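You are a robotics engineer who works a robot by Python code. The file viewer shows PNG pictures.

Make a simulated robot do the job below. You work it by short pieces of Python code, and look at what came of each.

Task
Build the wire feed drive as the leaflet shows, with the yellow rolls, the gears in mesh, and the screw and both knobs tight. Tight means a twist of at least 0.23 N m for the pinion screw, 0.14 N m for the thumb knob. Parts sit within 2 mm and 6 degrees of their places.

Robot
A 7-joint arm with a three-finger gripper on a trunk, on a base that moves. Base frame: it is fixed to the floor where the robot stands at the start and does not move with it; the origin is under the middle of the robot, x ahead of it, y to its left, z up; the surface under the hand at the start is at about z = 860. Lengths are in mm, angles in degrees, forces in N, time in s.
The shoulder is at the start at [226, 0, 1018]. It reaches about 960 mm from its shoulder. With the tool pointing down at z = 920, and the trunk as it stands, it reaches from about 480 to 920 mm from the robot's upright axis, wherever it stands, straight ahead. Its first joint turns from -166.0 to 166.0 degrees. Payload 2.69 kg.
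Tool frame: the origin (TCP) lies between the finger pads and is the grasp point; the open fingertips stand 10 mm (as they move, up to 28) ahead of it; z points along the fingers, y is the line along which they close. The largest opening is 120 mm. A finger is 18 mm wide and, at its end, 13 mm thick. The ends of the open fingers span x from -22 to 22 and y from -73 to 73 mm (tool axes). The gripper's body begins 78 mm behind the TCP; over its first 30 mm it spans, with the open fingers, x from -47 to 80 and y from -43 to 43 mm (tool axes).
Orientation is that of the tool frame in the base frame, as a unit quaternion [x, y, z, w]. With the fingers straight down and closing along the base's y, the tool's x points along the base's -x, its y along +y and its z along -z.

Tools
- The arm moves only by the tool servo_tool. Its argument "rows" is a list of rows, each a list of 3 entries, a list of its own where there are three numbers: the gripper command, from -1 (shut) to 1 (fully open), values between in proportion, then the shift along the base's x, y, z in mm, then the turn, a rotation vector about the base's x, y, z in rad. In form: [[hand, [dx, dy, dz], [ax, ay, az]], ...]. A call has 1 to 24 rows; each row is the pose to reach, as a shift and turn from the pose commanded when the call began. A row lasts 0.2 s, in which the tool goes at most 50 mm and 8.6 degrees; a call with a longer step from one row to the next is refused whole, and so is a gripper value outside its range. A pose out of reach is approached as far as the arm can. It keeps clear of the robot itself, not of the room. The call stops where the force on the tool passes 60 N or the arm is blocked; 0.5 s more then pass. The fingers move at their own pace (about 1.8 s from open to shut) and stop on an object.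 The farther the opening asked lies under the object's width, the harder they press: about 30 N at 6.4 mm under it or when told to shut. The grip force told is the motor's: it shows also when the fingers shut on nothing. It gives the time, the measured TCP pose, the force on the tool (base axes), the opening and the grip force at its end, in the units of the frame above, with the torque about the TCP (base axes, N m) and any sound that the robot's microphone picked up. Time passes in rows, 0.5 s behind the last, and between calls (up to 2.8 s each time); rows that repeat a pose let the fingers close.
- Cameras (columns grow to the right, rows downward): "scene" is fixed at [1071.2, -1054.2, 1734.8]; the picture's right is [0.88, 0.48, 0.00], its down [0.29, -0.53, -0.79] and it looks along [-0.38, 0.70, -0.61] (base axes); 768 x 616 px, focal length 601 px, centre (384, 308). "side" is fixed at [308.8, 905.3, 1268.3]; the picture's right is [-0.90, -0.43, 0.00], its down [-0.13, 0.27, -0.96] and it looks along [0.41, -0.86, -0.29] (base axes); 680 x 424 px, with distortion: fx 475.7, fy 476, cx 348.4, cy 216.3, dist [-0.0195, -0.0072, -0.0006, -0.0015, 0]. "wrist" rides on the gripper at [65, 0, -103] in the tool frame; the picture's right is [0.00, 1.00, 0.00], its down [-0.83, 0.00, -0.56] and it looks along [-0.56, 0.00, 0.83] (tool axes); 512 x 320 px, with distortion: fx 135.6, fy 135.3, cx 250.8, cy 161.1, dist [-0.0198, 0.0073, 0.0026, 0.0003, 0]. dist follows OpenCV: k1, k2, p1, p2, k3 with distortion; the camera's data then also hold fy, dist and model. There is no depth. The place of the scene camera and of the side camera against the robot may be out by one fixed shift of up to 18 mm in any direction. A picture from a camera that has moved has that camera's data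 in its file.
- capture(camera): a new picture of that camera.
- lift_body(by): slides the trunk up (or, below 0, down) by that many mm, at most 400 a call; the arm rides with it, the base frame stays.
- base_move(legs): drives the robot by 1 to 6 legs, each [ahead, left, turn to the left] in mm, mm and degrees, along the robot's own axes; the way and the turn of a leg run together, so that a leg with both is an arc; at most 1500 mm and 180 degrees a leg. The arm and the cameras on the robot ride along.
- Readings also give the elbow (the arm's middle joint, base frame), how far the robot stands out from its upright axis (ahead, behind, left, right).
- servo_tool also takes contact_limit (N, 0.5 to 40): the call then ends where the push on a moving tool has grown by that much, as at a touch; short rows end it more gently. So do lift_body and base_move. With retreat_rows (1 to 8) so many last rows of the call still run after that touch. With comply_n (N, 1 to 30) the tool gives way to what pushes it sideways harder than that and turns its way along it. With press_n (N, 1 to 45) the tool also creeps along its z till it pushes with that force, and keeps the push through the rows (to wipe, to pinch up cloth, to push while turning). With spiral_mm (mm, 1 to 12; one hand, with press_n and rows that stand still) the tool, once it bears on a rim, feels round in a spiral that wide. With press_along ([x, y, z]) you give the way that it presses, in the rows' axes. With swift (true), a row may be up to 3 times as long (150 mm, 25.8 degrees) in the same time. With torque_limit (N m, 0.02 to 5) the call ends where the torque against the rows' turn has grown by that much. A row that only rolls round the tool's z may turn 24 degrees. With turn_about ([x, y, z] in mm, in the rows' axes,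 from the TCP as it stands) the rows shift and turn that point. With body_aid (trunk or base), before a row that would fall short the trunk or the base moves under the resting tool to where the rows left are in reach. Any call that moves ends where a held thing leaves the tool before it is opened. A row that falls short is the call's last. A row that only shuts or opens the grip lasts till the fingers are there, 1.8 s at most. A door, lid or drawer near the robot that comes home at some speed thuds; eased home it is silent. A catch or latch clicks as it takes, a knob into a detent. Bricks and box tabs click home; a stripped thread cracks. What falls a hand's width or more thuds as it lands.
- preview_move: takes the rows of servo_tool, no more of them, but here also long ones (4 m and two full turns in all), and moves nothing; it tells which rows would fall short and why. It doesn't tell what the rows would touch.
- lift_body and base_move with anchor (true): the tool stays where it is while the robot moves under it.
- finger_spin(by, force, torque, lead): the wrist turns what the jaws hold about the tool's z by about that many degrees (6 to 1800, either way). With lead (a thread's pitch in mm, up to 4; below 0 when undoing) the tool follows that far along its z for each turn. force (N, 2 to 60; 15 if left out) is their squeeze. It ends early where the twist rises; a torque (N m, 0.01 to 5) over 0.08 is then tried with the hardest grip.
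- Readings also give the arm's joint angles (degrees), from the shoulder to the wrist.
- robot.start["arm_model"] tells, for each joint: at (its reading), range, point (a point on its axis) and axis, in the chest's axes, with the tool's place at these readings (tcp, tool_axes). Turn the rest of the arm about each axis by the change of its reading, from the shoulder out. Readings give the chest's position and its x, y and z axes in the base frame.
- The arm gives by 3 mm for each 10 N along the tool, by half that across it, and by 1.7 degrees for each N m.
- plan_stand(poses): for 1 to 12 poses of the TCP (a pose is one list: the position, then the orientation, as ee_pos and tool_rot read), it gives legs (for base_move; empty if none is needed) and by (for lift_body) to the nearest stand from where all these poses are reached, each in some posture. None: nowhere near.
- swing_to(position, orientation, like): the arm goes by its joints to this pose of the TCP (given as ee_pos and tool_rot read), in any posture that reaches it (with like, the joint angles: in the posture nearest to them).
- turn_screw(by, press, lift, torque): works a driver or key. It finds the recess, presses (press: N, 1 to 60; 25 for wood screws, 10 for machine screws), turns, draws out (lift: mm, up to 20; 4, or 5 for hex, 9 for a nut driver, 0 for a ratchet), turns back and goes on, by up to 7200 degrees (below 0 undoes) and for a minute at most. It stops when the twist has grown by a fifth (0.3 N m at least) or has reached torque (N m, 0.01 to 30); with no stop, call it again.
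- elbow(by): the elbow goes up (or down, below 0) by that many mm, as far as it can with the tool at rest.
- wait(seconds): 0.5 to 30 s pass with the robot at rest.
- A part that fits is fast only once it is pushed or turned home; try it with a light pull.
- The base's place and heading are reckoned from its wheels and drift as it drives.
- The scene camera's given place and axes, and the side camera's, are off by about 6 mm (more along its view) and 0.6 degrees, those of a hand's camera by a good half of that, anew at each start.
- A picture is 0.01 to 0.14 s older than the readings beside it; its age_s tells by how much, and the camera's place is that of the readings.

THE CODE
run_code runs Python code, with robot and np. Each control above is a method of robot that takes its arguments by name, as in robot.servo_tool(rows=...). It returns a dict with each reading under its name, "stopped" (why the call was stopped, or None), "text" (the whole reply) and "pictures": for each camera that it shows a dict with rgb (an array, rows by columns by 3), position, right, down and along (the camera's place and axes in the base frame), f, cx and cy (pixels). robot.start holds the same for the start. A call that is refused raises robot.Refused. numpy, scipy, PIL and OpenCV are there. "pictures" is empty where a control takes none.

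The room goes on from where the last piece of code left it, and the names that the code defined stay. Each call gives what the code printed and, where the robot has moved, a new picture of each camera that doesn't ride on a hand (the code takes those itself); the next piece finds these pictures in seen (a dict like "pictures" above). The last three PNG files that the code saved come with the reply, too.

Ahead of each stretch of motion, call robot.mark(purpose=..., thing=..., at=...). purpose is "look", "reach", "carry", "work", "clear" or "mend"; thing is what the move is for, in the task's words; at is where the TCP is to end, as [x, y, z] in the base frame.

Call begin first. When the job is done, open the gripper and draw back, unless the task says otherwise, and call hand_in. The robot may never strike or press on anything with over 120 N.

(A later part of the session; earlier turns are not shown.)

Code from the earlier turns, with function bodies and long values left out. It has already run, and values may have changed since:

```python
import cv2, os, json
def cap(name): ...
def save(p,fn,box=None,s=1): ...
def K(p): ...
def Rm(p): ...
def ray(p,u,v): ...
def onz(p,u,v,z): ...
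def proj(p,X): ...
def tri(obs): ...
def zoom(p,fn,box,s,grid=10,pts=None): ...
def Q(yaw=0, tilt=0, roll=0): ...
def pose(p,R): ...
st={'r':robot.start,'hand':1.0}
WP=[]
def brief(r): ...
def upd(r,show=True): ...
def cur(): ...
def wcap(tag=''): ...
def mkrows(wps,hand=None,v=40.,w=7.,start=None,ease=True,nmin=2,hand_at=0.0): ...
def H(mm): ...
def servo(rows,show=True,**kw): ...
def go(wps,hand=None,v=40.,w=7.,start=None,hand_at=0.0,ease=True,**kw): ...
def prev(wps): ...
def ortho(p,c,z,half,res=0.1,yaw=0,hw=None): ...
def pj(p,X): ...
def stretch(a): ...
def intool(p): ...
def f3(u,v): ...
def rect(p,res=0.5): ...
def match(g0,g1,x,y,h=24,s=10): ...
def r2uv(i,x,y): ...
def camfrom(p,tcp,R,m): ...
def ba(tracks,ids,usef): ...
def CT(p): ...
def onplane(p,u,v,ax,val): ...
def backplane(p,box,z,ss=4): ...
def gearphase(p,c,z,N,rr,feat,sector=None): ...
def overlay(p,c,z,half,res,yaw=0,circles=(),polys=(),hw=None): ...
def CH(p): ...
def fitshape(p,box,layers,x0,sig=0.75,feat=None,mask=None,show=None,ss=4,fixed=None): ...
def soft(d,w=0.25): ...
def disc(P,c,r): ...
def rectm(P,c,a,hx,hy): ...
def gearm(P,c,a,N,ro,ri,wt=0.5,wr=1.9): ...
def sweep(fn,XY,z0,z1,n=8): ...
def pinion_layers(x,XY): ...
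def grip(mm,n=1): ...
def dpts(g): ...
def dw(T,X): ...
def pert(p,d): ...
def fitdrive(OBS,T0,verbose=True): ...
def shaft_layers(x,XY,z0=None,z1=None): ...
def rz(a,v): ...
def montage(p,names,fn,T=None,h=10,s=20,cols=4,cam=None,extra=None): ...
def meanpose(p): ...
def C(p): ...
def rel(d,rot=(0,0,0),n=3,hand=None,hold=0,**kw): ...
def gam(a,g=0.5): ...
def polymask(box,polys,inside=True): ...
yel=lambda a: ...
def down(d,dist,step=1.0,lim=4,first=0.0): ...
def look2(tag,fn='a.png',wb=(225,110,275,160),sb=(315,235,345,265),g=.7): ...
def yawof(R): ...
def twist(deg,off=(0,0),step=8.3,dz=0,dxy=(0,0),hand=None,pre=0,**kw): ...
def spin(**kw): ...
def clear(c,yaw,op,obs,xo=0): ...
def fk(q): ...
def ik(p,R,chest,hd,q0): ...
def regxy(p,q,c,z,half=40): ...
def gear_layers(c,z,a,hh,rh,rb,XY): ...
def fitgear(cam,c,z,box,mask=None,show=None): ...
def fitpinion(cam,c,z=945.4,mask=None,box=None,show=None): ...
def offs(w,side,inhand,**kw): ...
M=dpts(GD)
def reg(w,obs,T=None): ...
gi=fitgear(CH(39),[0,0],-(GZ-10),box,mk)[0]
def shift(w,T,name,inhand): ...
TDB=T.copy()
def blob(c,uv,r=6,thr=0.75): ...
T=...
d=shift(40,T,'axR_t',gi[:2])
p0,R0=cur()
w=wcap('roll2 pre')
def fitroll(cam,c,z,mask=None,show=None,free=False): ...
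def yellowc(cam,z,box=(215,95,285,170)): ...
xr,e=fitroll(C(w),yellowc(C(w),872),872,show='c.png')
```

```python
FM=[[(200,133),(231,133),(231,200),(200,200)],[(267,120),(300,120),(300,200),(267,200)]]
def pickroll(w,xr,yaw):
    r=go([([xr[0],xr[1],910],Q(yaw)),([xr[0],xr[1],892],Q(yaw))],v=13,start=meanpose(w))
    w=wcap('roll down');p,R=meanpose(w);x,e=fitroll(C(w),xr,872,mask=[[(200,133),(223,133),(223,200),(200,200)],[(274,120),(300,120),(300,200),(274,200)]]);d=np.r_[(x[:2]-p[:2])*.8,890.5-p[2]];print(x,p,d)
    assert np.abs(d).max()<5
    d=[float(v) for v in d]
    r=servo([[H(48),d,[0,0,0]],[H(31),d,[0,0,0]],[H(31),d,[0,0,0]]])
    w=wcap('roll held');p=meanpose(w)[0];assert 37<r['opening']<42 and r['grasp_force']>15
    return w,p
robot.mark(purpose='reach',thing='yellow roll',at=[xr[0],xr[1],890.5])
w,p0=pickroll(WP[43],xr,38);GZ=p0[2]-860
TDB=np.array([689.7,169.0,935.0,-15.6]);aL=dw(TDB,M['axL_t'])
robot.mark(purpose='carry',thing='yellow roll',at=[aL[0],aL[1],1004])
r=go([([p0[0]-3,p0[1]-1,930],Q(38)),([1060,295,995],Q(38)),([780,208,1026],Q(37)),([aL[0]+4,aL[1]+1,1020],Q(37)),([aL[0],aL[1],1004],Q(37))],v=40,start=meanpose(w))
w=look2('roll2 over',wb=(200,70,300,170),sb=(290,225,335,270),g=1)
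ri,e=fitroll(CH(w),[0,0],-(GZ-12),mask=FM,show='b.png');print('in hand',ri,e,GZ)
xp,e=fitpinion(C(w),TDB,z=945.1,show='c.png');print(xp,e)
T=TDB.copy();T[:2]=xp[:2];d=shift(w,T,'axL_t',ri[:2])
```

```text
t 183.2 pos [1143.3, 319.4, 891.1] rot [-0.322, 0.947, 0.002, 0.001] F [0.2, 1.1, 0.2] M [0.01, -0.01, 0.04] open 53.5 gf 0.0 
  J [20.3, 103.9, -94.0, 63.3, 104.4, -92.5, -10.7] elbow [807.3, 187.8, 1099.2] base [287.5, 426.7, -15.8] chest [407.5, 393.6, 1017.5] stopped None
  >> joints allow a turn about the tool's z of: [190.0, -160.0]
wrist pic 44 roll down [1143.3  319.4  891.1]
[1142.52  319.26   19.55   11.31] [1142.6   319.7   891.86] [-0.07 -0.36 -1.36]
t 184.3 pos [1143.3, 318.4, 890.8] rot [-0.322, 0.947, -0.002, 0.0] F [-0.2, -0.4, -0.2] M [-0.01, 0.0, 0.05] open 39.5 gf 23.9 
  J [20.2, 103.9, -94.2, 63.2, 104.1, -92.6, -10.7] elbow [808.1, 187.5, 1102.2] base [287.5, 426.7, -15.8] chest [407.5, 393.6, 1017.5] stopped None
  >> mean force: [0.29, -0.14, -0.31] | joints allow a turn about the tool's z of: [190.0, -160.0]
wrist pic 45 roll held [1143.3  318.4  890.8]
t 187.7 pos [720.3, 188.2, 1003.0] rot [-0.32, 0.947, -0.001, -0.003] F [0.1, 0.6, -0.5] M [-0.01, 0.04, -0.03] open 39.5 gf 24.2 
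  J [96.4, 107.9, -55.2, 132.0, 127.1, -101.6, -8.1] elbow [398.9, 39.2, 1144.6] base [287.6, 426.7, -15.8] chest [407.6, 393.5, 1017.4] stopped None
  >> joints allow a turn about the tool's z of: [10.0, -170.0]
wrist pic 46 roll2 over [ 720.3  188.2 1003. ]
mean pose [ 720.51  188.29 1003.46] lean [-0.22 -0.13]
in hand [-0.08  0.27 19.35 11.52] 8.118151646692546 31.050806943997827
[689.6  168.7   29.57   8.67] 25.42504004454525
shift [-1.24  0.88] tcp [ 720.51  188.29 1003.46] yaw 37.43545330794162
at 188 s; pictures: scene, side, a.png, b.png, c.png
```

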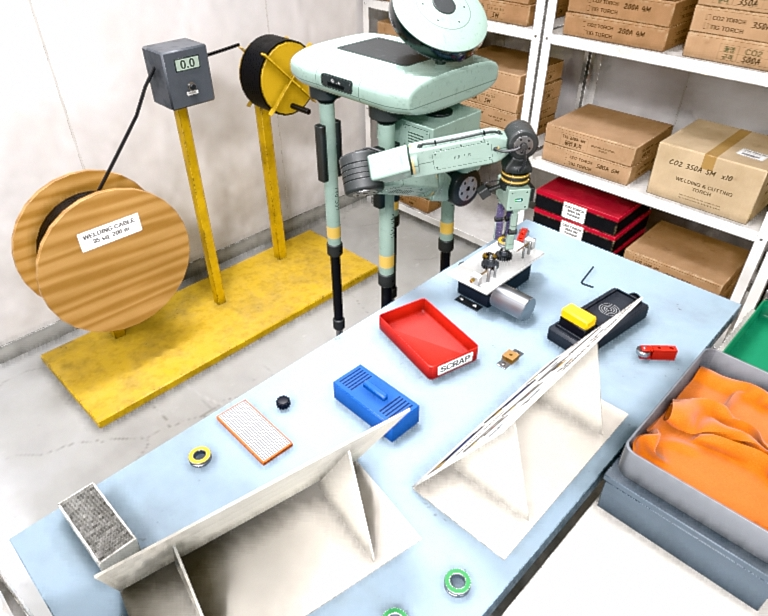

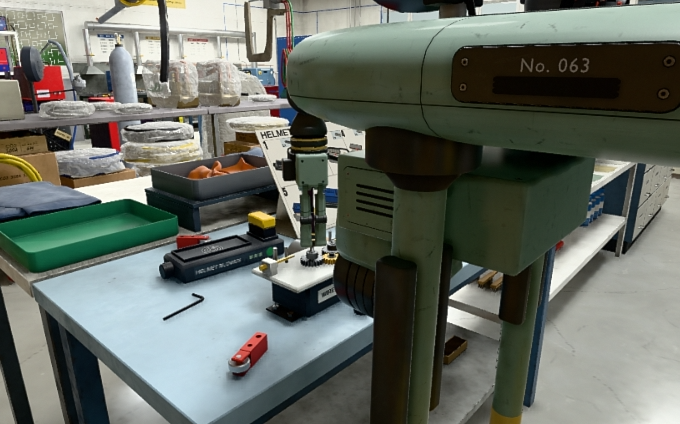

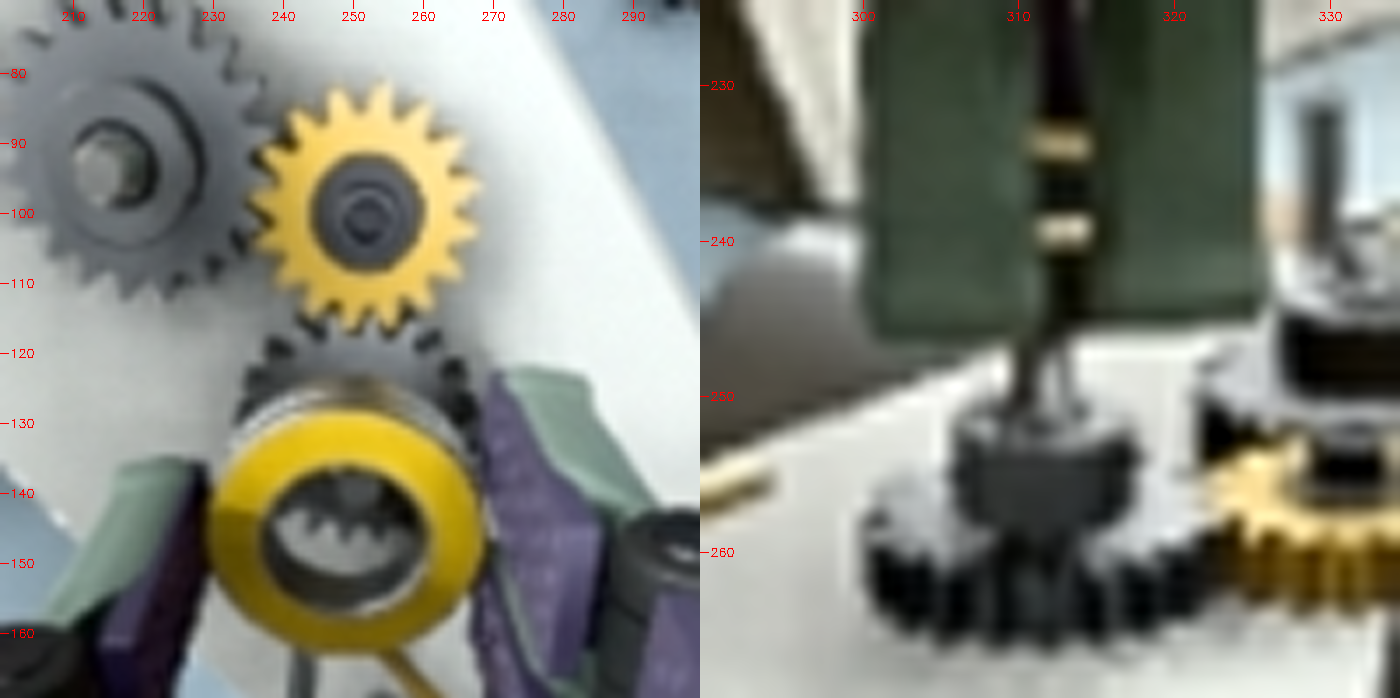

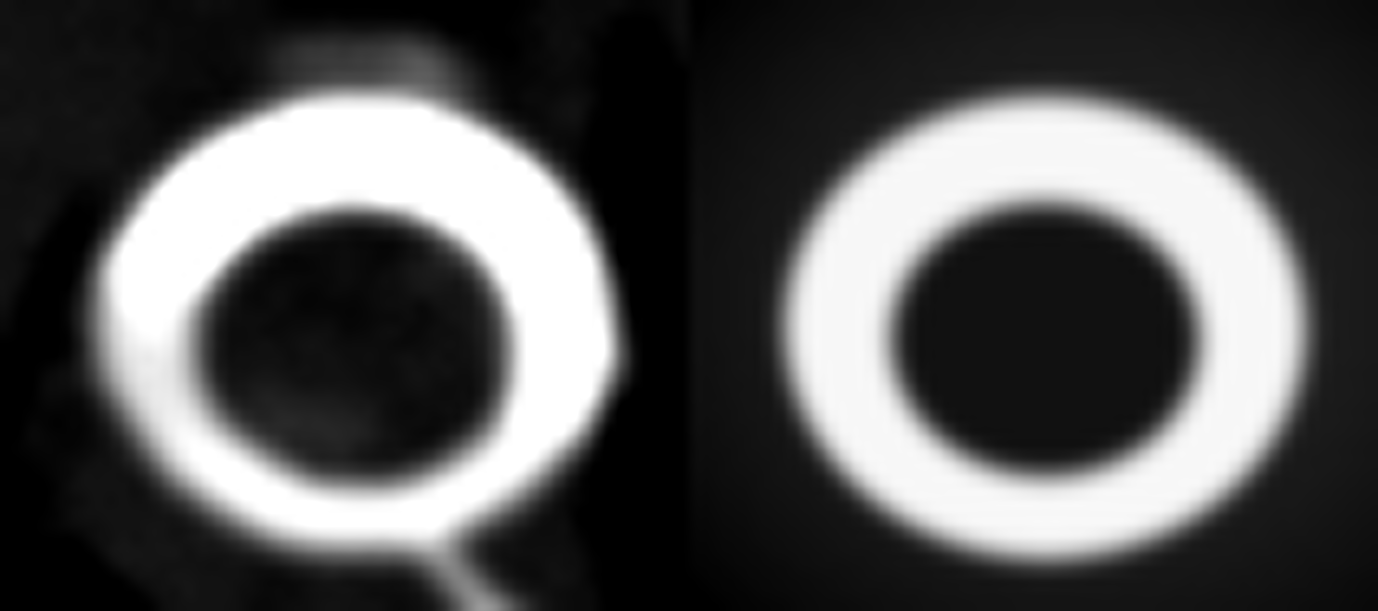

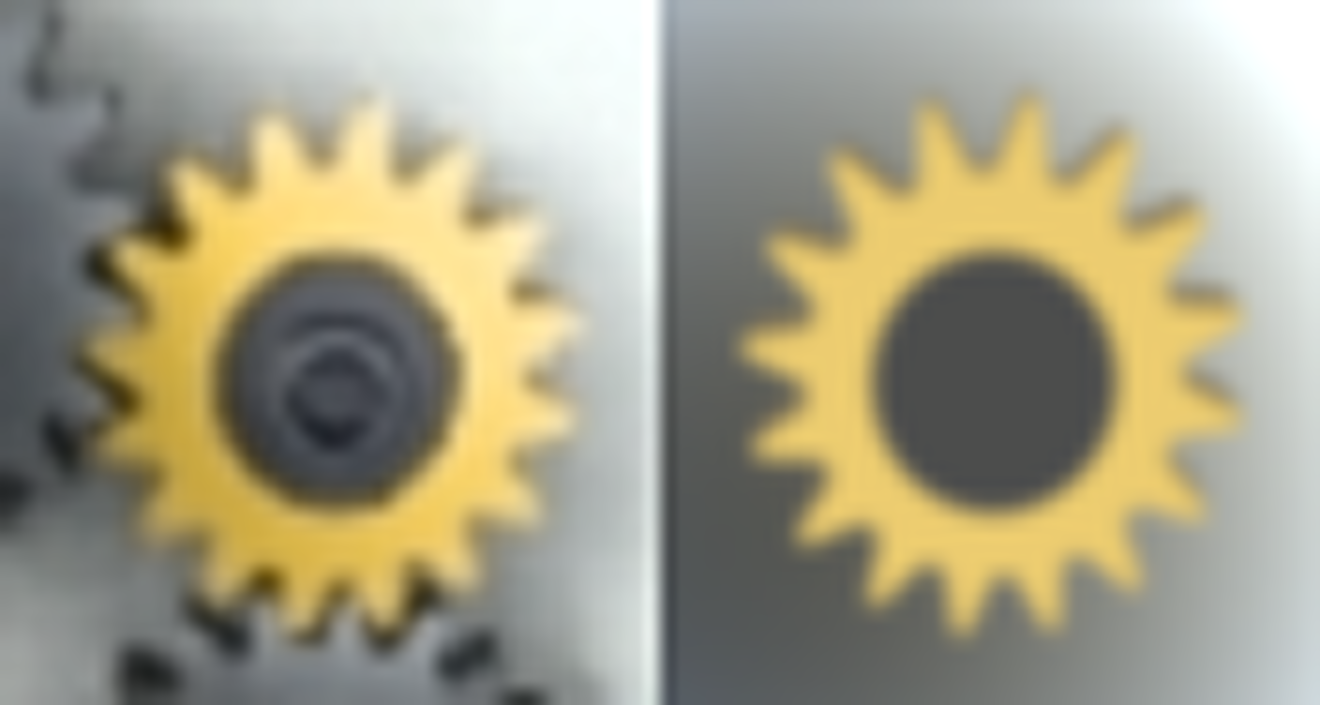

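```python
robot.mark(purpose='carry',thing='yellow roll',at=[719.3,189.2,976])
r=rel([d[0]*.8,d[1]*.8,-13],n=4)
w=wcap('roll2 2 over');xp,e=fitpinion(C(w),TDB,z=945.1);print(xp,e)
T=TDB.copy();T[:2]=xp[:2];d=shift(w,T,'axL_t',ri[:2]);assert np.abs(d).max()<3
r=down(d*0.85,19,step=1.3,lim=7,first=0.8)
w=look2('roll2 on',wb=(200,70,300,170),sb=(290,225,335,270),g=1)
```

```text
t 188.7 pos [719.8, 190.6, 991.0] rot [-0.319, 0.948, -0.001, -0.003] F [-0.3, 0.1, -0.9] M [-0.04, -0.02, 0.0] open 39.5 gf 24.0 
  J [96.4, 106.9, -56.4, 133.7, 125.8, -100.7, -7.3] elbow [400.8, 40.6, 1142.8] base [287.5, 426.7, -15.8] chest [407.5, 393.5, 1017.4] stopped None
  >> joints allow a turn about the tool's z of: [20.0, -170.0]
wrist pic 47 roll2 2 over [719.8 190.6 991. ]
[689.4  169.28  29.55   8.66] 27.668788521235225
shift [-0.38 -0.92] tcp [719.46 190.69 991.02] yaw 37.2960785351878
t 192.4 pos [720.2, 188.5, 976.4] rot [-0.319, 0.948, -0.001, -0.002] F [0.3, 0.2, 0.4] M [0.03, -0.02, 0.0] open 39.5 gf 24.1 
  J [96.5, 105.4, -58.2, 135.2, 123.7, -99.9, -7.1] elbow [398.6, 38.6, 1132.1] base [287.5, 426.7, -15.8] chest [407.5, 393.6, 1017.3] stopped stopped in row 15: the force on the tool changed by as much as was asked; the commanded pose now lies on the row's line, as far along as the tool got
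  >> joints allow a turn about the tool's z of: [30.0, -170.0] | stopped in row 15: the force on the tool changed by as much as was asked; the commanded pose now lies on the row's line, as far along as the tool got
wrist pic 48 roll2 on [720.2 188.5 976.4]
mean pose [719.69 188.1  976.08] lean [-0.15 -0.14]
at 192 s; pictures: scene, side, a.png
```

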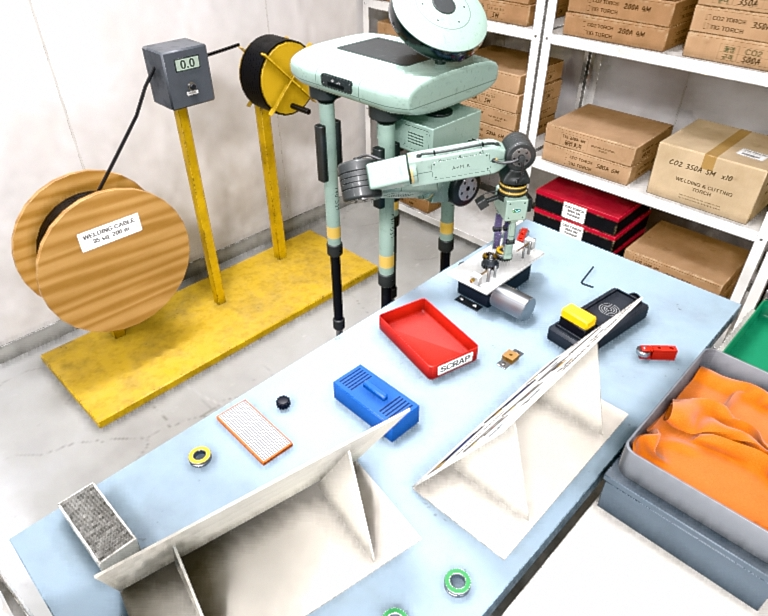

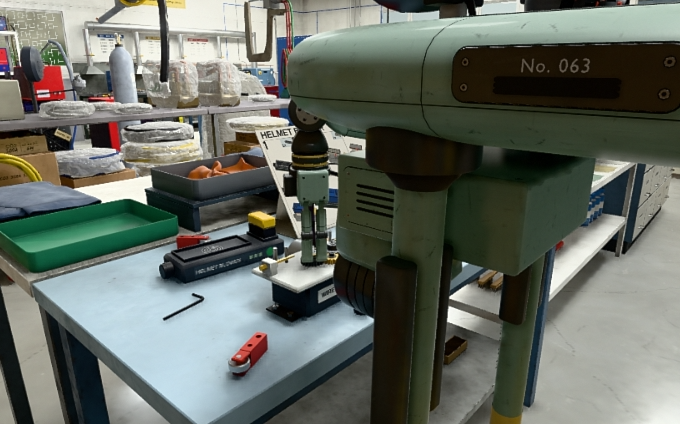

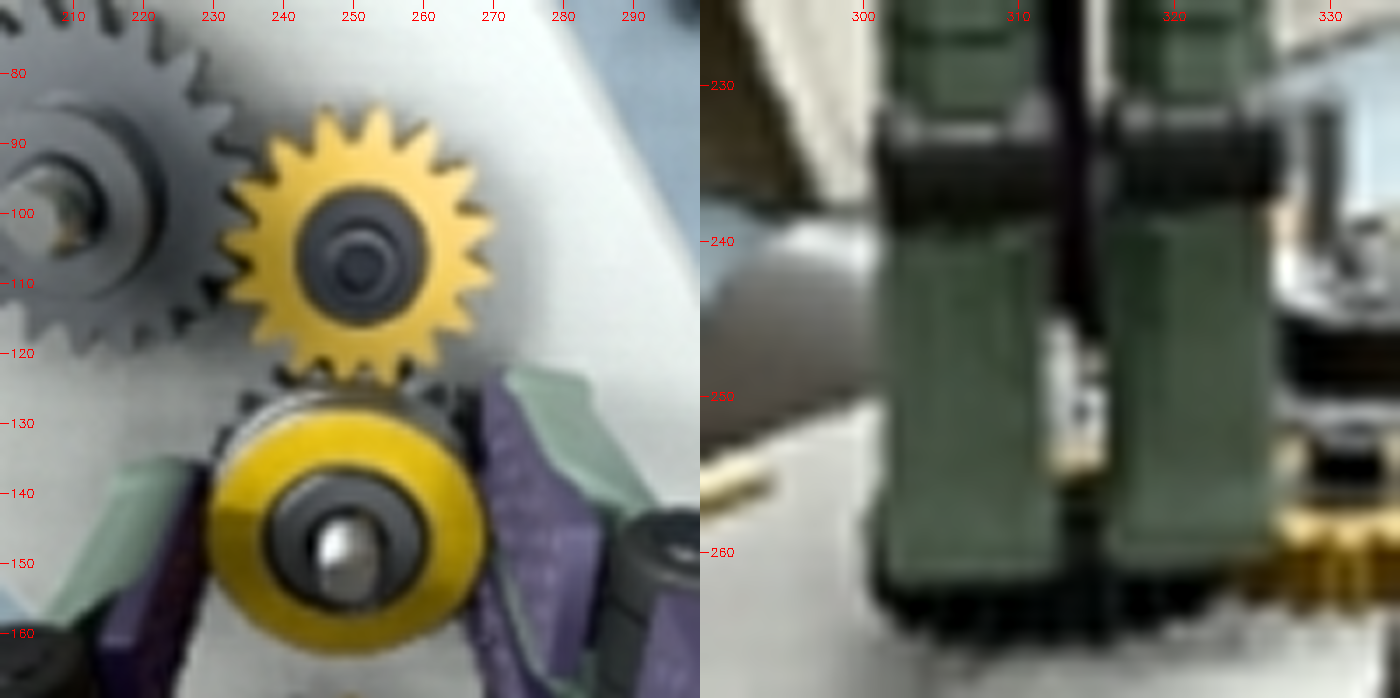

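```python
robot.mark(purpose='clear',thing='yellow roll',at=[720,188,1022])
r=grip(50)
p0,R0=cur()
r=go([([p0[0],p0[1],1022],Q(37))],v=22,start=cur())
w=wcap('roll2 done');zoom(w,'b.png',(190,70,310,170),7)
robot.mark(purpose='reach',thing='yellow roll',at=[436,-610,930])
r=robot.base_move(legs=[[0,-415,0]]);upd(r);st['cmd']=None
w=wcap('standA2')
r=go([([560,-400,1000],Q(32)),([450,-590,965],Q(26)),([436,-610,930],Q(25))],hand=H(54),v=42,start=meanpose(w))
w=wcap('roll1 pre');save(w,'a.png',s=3)
xr,e=fitroll(C(w),yellowc(C(w),872),872);print(xr,e,meanpose(w)[0])
```

```text
t 193.2 pos [720.3, 188.5, 976.4] rot [-0.318, 0.948, 0.0, -0.001] F [-0.1, 0.0, 0.2] M [-0.03, -0.03, -0.01] open 49.4 gf 0.1 
  J [96.6, 105.4, -58.2, 135.2, 123.7, -99.9, -6.8] elbow [398.6, 38.6, 1132.1] base [287.5, 426.7, -15.8] chest [407.5, 393.6, 1017.4] stopped None
  >> mean force: [0.01, 0.08, 0.03] | joints allow a turn about the tool's z of: [30.0, -170.0]
t 194.4 pos [718.9, 189.3, 1020.3] rot [-0.318, 0.948, 0.0, -0.001] F [-0.2, 0.0, 0.4] M [0.02, 0.0, -0.01] open 49.4 gf 0.1 
  J [96.0, 108.3, -53.1, 130.5, 128.6, -103.4, -7.7] elbow [404.9, 45.8, 1149.8] base [287.5, 426.7, -15.8] chest [407.4, 393.7, 1017.8] stopped None
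  >> joints allow a turn about the tool's z of: [10.0, -170.0]
wrist pic 49 roll2 done [ 718.9  189.3 1020.3]
t 198.0 pos [603.5, -217.3, 1019.0] rot [-0.316, 0.949, 0.0, -0.001] F [-0.3, 0.5, -0.2] M [0.04, -0.02, 0.03] open 49.4 gf 0.1 
  J [96.0, 108.2, -53.2, 130.5, 128.6, -103.4, -7.7] elbow [289.3, -360.3, 1153.1] base [170.5, 26.2, -16.0] chest [292.3, -13.1, 1018.2] stopped None
wrist pic 50 standA2 [ 603.5 -217.3 1019. ]
t 201.1 pos [435.9, -609.8, 930.1] rot [-0.218, 0.976, -0.001, -0.001] F [-0.5, 0.1, -0.3] M [-0.02, 0.0, -0.02] open 53.8 gf 0.1 
  J [111.0, 100.1, -79.5, 81.9, 98.5, -101.6, -68.4] elbow [206.0, -343.2, 1085.5] base [170.7, 26.6, -16.0] chest [293.0, -12.8, 1017.4] stopped None
  >> joints allow a turn about the tool's z of: [210.0, -100.0]
wrist pic 51 roll1 pre [ 435.9 -609.8  930.1]
[ 432.06 -613.17   19.5    11.24] 3.4649824811364534 [ 435.7  -609.65  930.03]
at 201 s; pictures: scene, side, b.png, a.png
```

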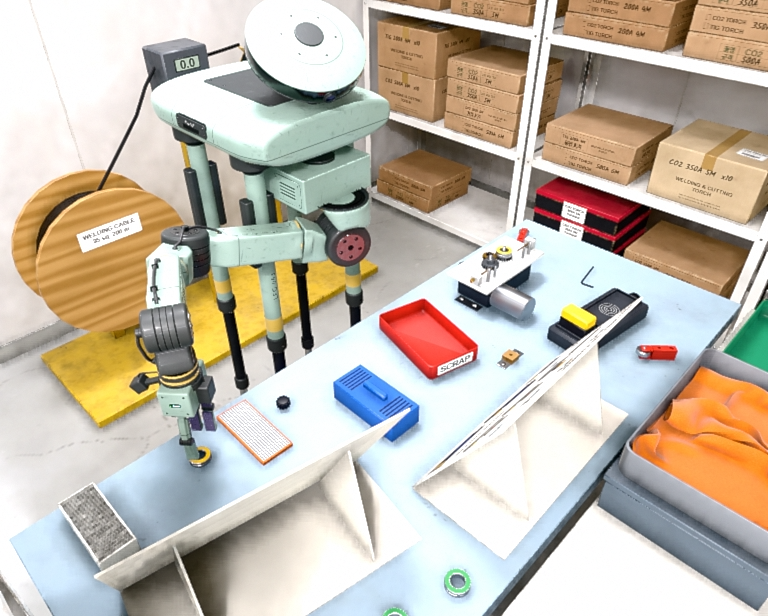

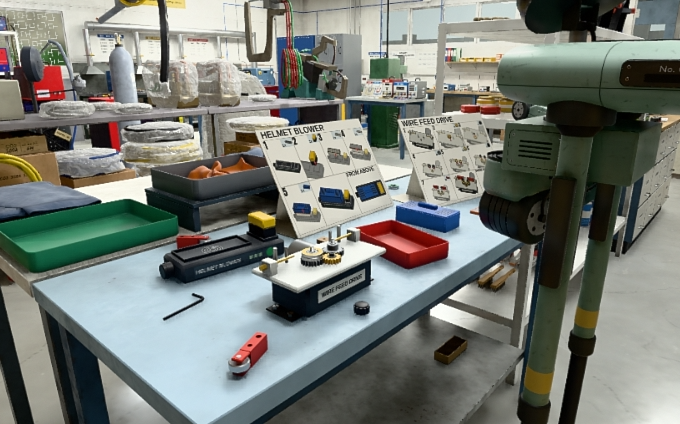

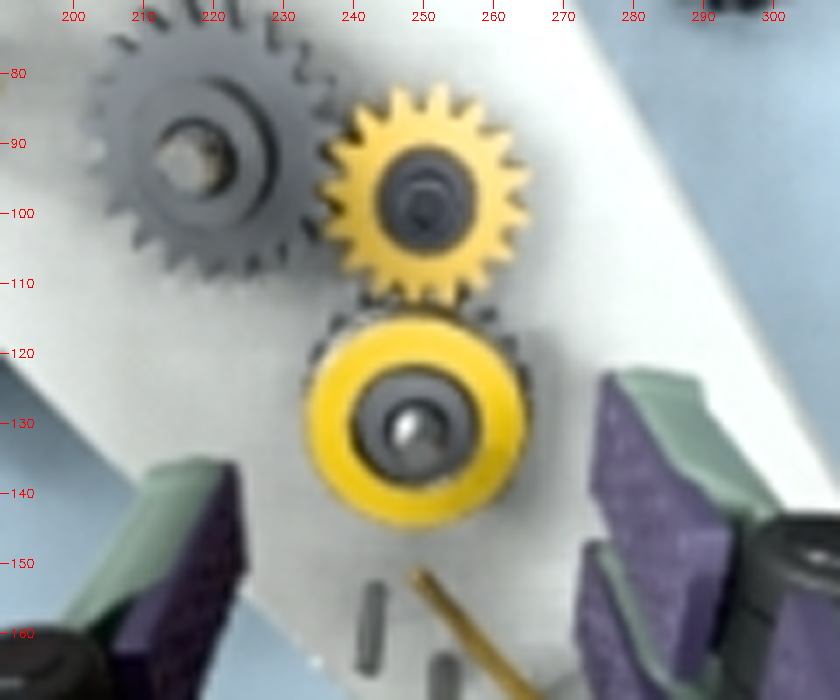

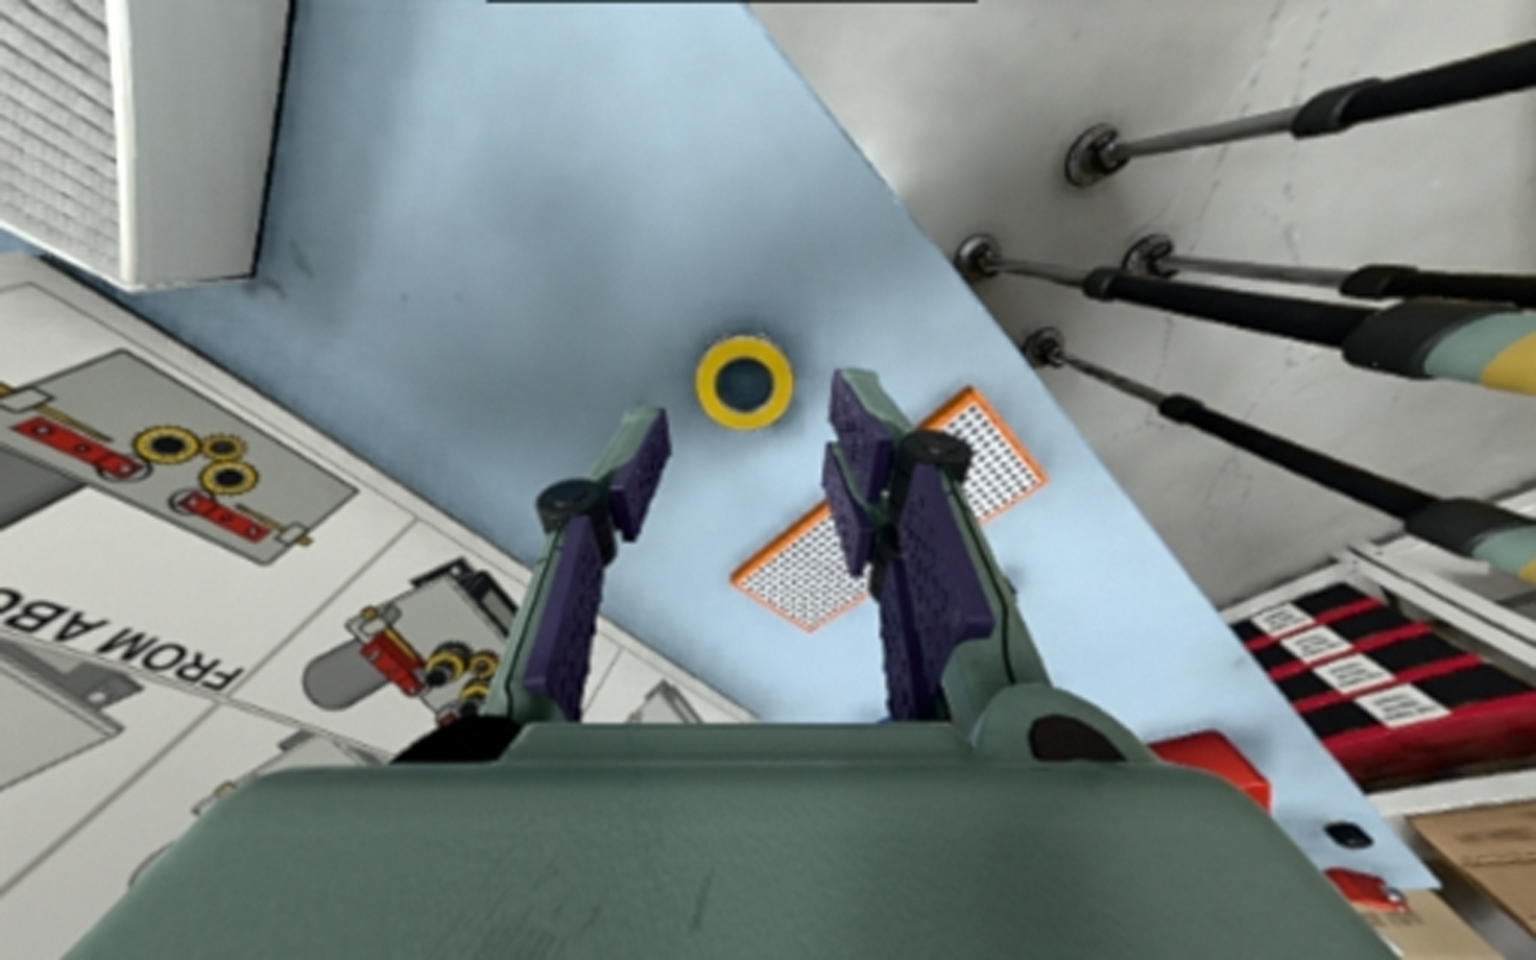

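```python
robot.mark(purpose='reach',thing='yellow roll',at=[xr[0],xr[1],890.5])
w,p0=pickroll(WP[51],xr,25);GZ=p0[2]-860
TDB=np.array([686,166.5,935.0,-15.6]);aR=dw(TDB,M['axR_t'])
robot.mark(purpose='carry',thing='yellow roll',at=[aR[0],aR[1],1005])
r=go([([p0[0]+2,p0[1]+4,930],Q(26)),([610,-360,1005],Q(55)),([705,-90,1024],Q(85)),([aR[0],aR[1]-25,1022],Q(106)),([aR[0],aR[1],1005],Q(110))],v=46,w=8,start=meanpose(w))
w=look2('roll1 over',wb=(200,70,300,170),sb=(310,220,355,265),g=1)
ri,e=fitroll(CH(w),[0,0],-(GZ-12),mask=FM);print('in hand',ri,e,GZ)
montage(w,['p1R_t','p2R_t','tubeR','tubeL','p1L_b','p2L_t'],'b.png',T=TDB,cols=3)
```

```text
t 202.4 pos [432.8, -613.3, 892.2] rot [-0.213, 0.977, -0.002, -0.001] F [0.6, 0.8, -0.1] M [0.05, 0.02, 0.03] open 53.8 gf 0.1 
  J [111.6, 97.7, -82.3, 83.0, 96.6, -98.4, -68.1] elbow [201.5, -344.8, 1072.5] base [170.7, 26.6, -16.0] chest [293.0, -12.8, 1017.3] stopped None
  >> joints allow a turn about the tool's z of: [240.0, -100.0]
wrist pic 52 roll down [ 432.8 -613.3  892.2]
[ 432.38 -613.25   19.39   11.43] [ 432.98 -614.04  892.43] [-0.48  0.63 -1.93]
t 203.5 pos [432.2, -613.7, 889.7] rot [-0.213, 0.977, -0.002, -0.001] F [1.3, 0.0, -0.3] M [0.01, -0.01, -0.01] open 39.0 gf 24.2 
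  J [111.6, 97.5, -82.4, 83.1, 96.4, -98.3, -68.1] elbow [194.5, -343.0, 1067.9] base [170.6, 26.6, -16.0] chest [293.0, -12.8, 1017.3] stopped None
  >> mean force: [0.07, 0.28, 0.17] | joints allow a turn about the tool's z of: [240.0, -100.0]
wrist pic 53 roll held [ 432.2 -613.7  889.7]
t 208.2 pos [701.3, 135.0, 1005.2] rot [0.819, -0.573, -0.002, 0.001] F [0.4, -0.2, -1.2] M [-0.01, -0.01, 0.0] open 39.0 gf 23.7 
  J [22.1, 111.7, -64.9, 119.9, 121.8, -99.0, -20.6] elbow [668.2, -218.2, 1162.9] base [170.6, 26.6, -16.0] chest [293.0, -12.9, 1017.3] stopped None
  >> joints allow a turn about the tool's z of: [200.0, -160.0]
wrist pic 54 roll1 over [ 701.3  135.  1005.2]
mean pose [ 700.88  134.89 1004.53] lean [-0.17 -0.01]
in hand [-0.27  0.45 19.39 11.87] 17.101082485473025 30.060597689371434
at 208 s; pictures: scene, side, a.png, b.png
```

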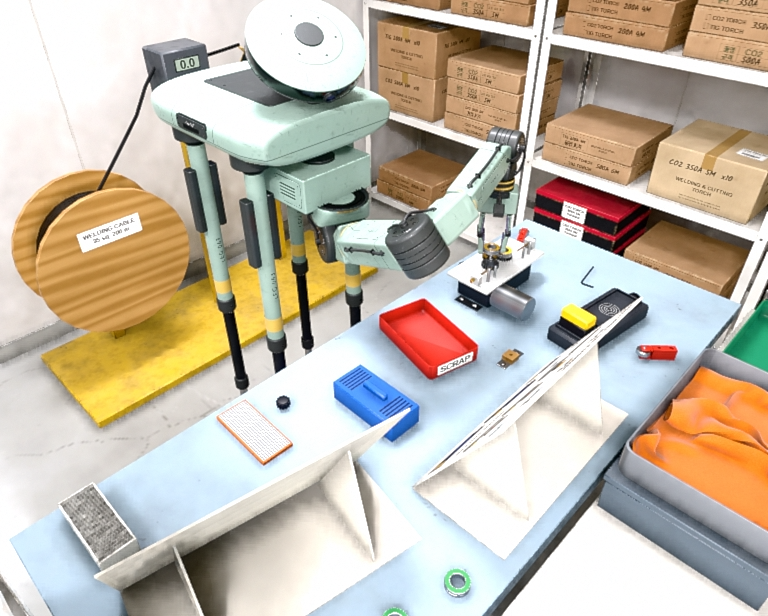

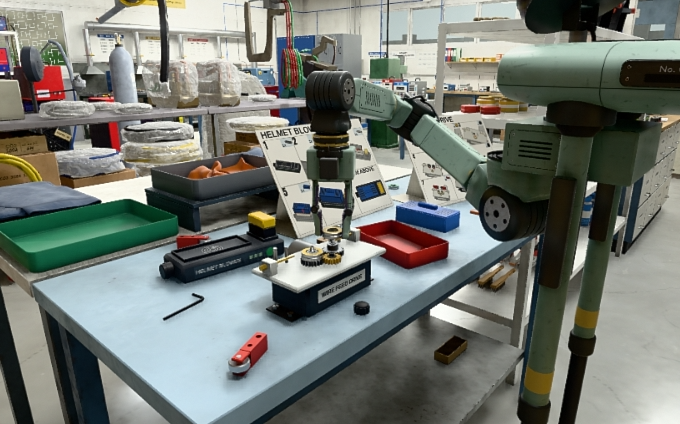

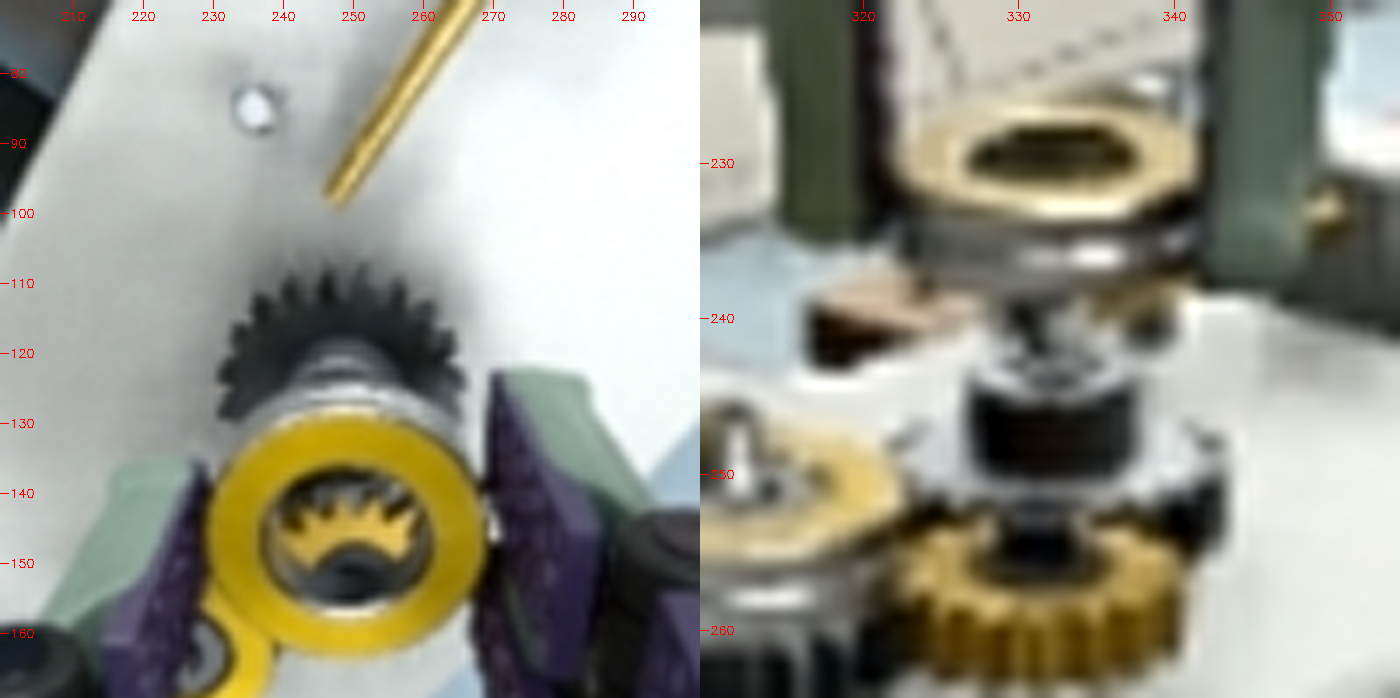

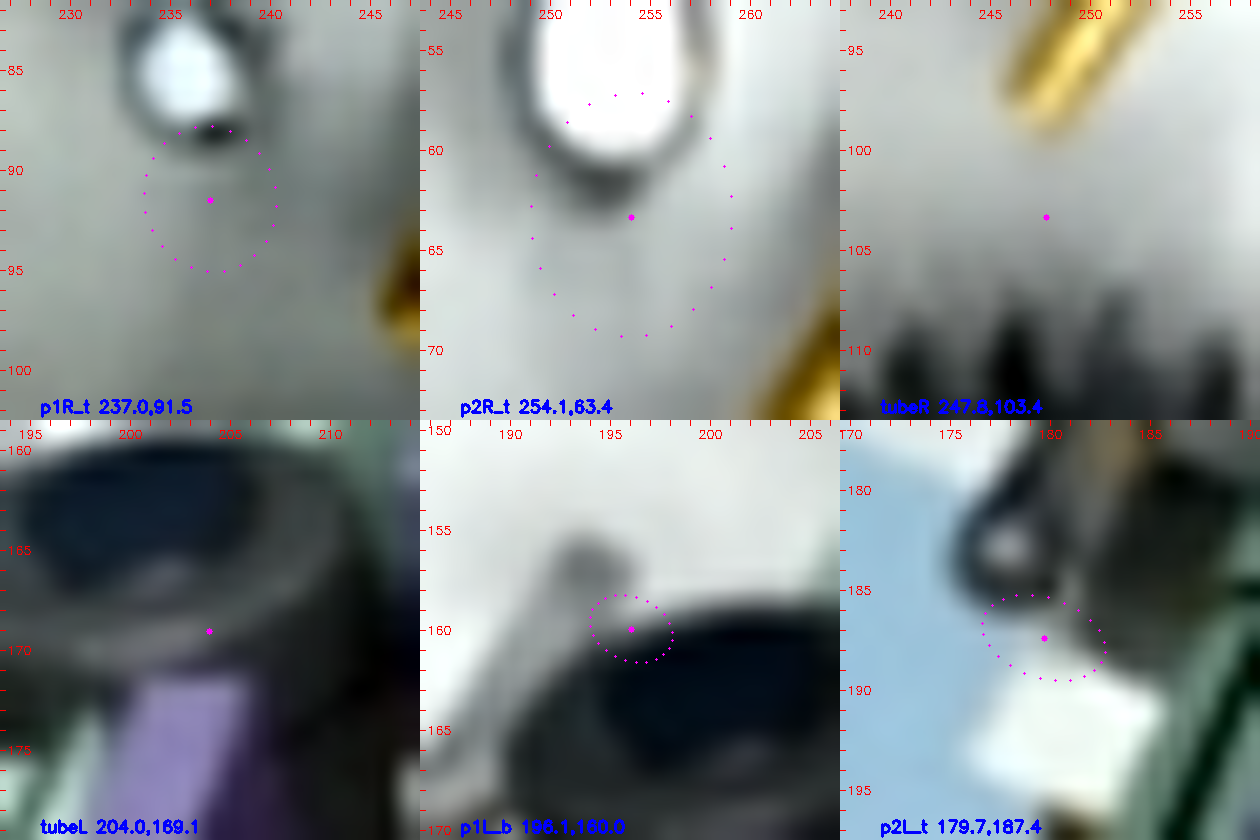

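```python
w=WP[54];b2=blob(w,(253,55.5),8);print(b2)
TDB=reg(54,dict(p1R_t=(235.6,85.3),p2R_t=b2,tubeR=(247.0,98.3),p1L_b=(194,156.8),p2L_t=(177.8,184.0)));TDB[2]=935
d=shift(54,TDB,'axR_t',ri[:2])
robot.mark(purpose='carry',thing='yellow roll',at=[*dw(TDB,M['axR_t'])[:2],975])
r=rel([d[0]*.9,d[1]*.9,-14.8],n=4)
w=look2('roll1 2 over',wb=(200,70,300,170),sb=(310,220,355,265),g=1)
print(blob(w,pj(C(w),dw(TDB,M['p2R_t'])),9))
montage(w,['p1R_t','p2R_t','tubeR','p1L_b','p2L_t'],'b.png',T=TDB,cols=3);d=shift(w,TDB,'axR_t',ri[:2])
```

```text
(np.float64(253.14247973364215), np.float64(55.32209033005211))
reg [688.88 162.15 934.74 -15.81] [ 0.1 -0.2 -0.   0.2 -0.1 -0.2  0.5 -0.  -0.2  0.3]
shift [ 2.72 -5.15] tcp [ 700.88  134.89 1004.53] yaw 110.18491826406157
t 209.5 pos [703.2, 130.7, 990.1] rot [0.819, -0.574, -0.002, 0.001] F [0.5, -0.3, -0.5] M [-0.01, 0.03, 0.01] open 39.0 gf 23.8 
  J [22.8, 110.3, -66.1, 121.3, 120.1, -98.2, -20.9] elbow [668.1, -223.9, 1156.8] base [170.6, 26.6, -16.0] chest [293.0, -12.8, 1017.3] stopped None
  >> joints allow a turn about the tool's z of: [200.0, -160.0]
wrist pic 55 roll1 2 over [703.2 130.7 990.1]
mean pose [703.58 130.45 990.16] lean [-0.24  0.03]
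(np.float64(255.5496547648669), np.float64(62.928542547897486))
shift [ 0.06 -0.73] tcp [703.58 130.45 990.16] yaw 110.07552120936305
at 209 s; pictures: scene, side, a.png, b.png
```

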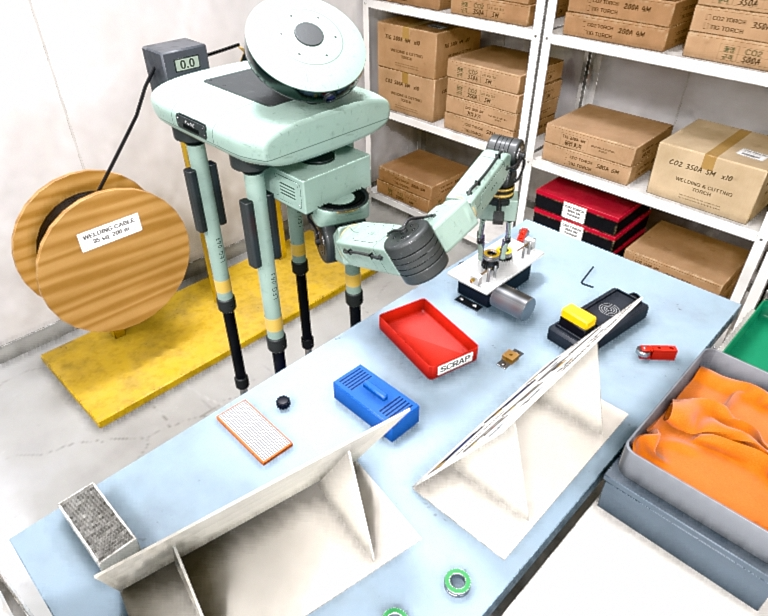

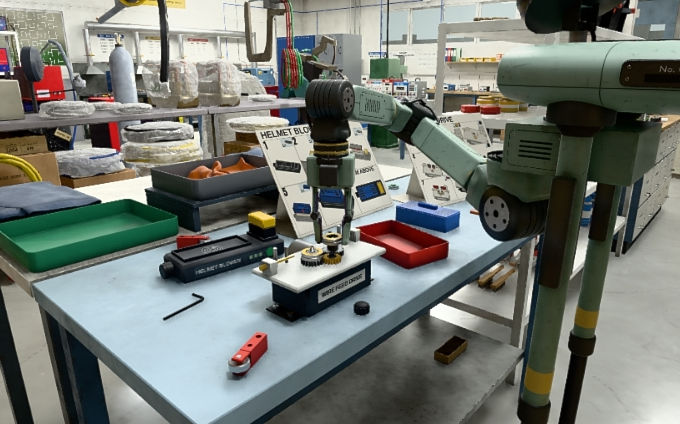

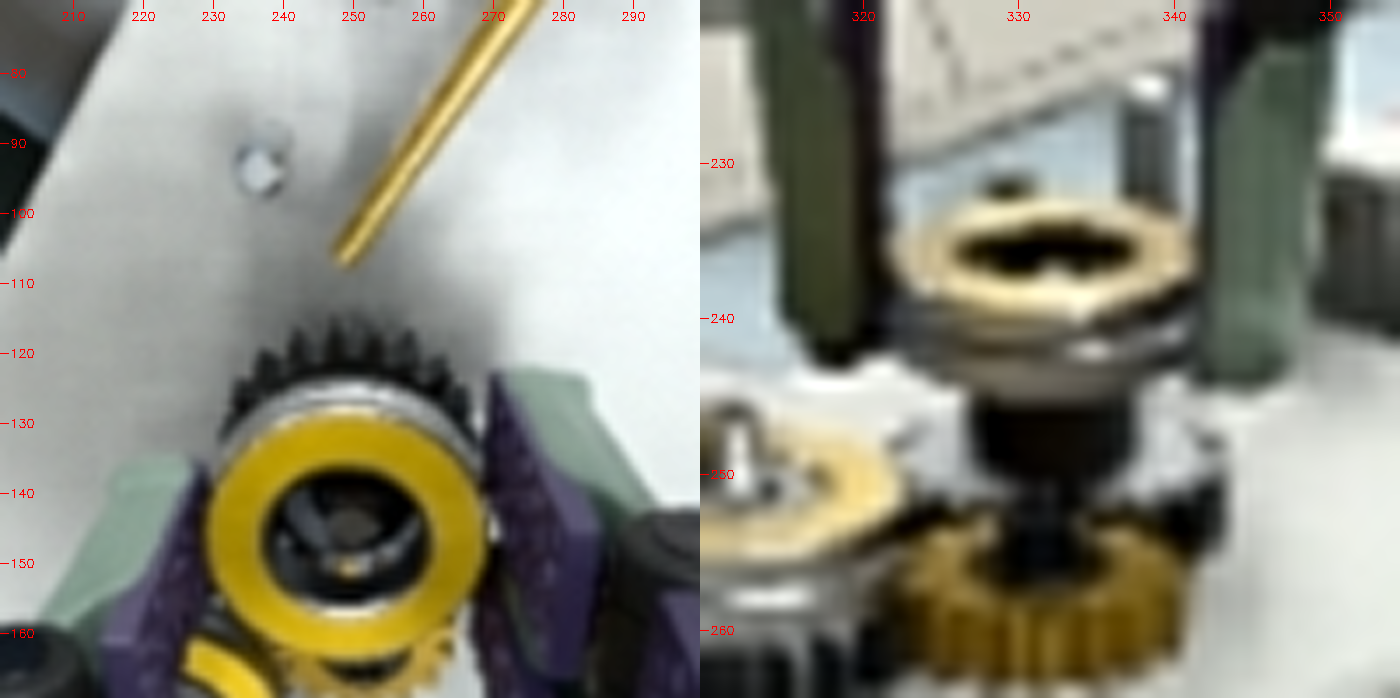

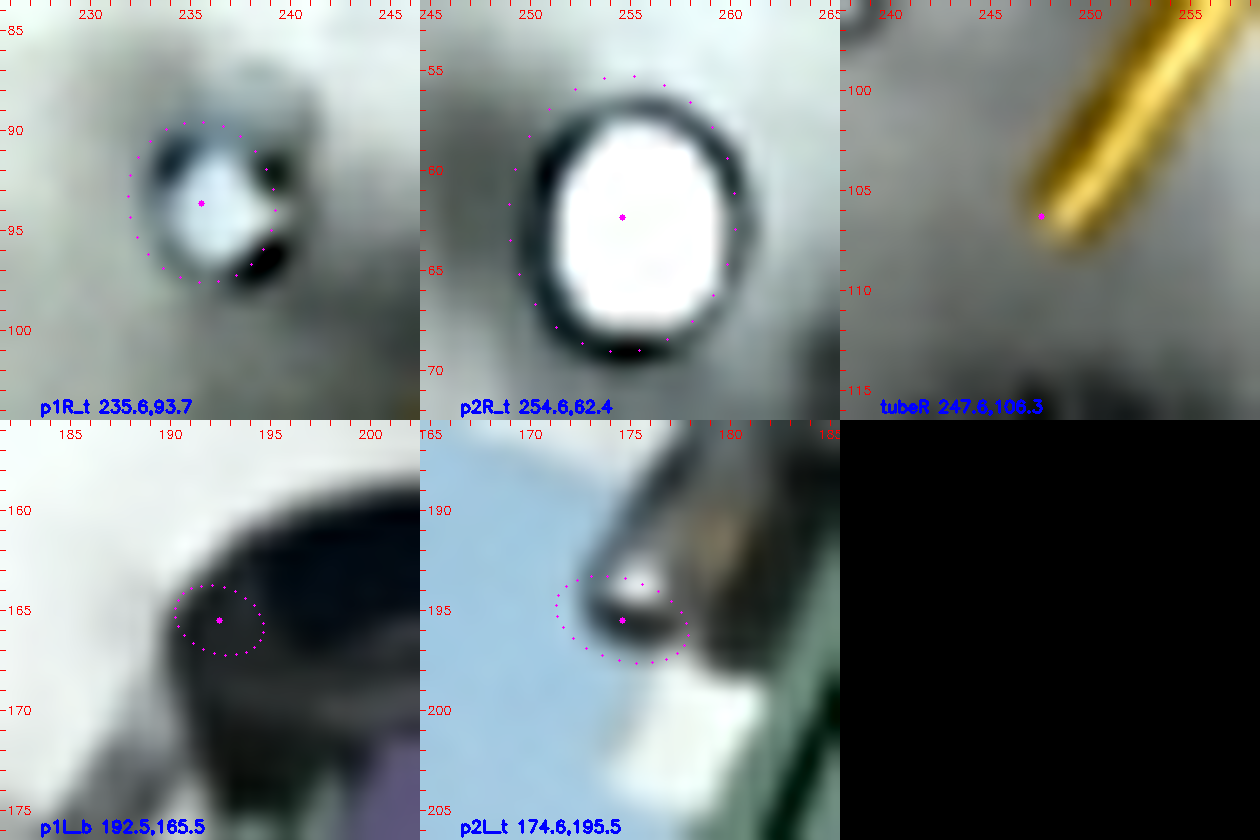

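```python
T=reg(55,dict(p1R_t=(236.4,94.0),p2R_t=(255.5,62.9),tubeR=(248.2,107.0),p2L_t=(175.2,195.2)))
d=shift(55,T,'axR_t',ri[:2])
robot.mark(purpose='work',thing='yellow roll',at=[702.8,130,975])
r=down(d*0.85,19,step=1.3,lim=7,first=0.8)
w=look2('roll1 on',wb=(200,90,300,190),sb=(305,220,350,265),g=1)
```

```text
reg [688.29 162.29 934.63 -15.89] [-0.   0.   0.   0.1  0.  -0.4 -0.   0.2]
shift [-0.57 -0.61] tcp [703.58 130.45 990.16] yaw 110.07552120936305
t 213.2 pos [702.8, 129.4, 974.9] rot [0.819, -0.574, -0.001, 0.0] F [0.2, 0.1, 0.5] M [0.0, 0.01, -0.01] open 39.0 gf 23.4 
  J [22.9, 109.1, -67.4, 122.9, 118.5, -97.2, -20.2] elbow [670.9, -223.6, 1147.5] base [170.6, 26.6, -16.0] chest [293.0, -12.8, 1017.3] stopped stopped in row 15: the force on the tool changed by as much as was asked; the commanded pose now lies on the row's line, as far along as the tool got
  >> joints allow a turn about the tool's z of: [200.0, -160.0] | stopped in row 15: the force on the tool changed by as much as was asked; the commanded pose now lies on the row's line, as far along as the tool got
wrist pic 56 roll1 on [702.8 129.4 974.9]
mean pose [702.81 129.71 975.28] lean [-0.15  0.1 ]
at 213 s; pictures: scene, side, a.png
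```

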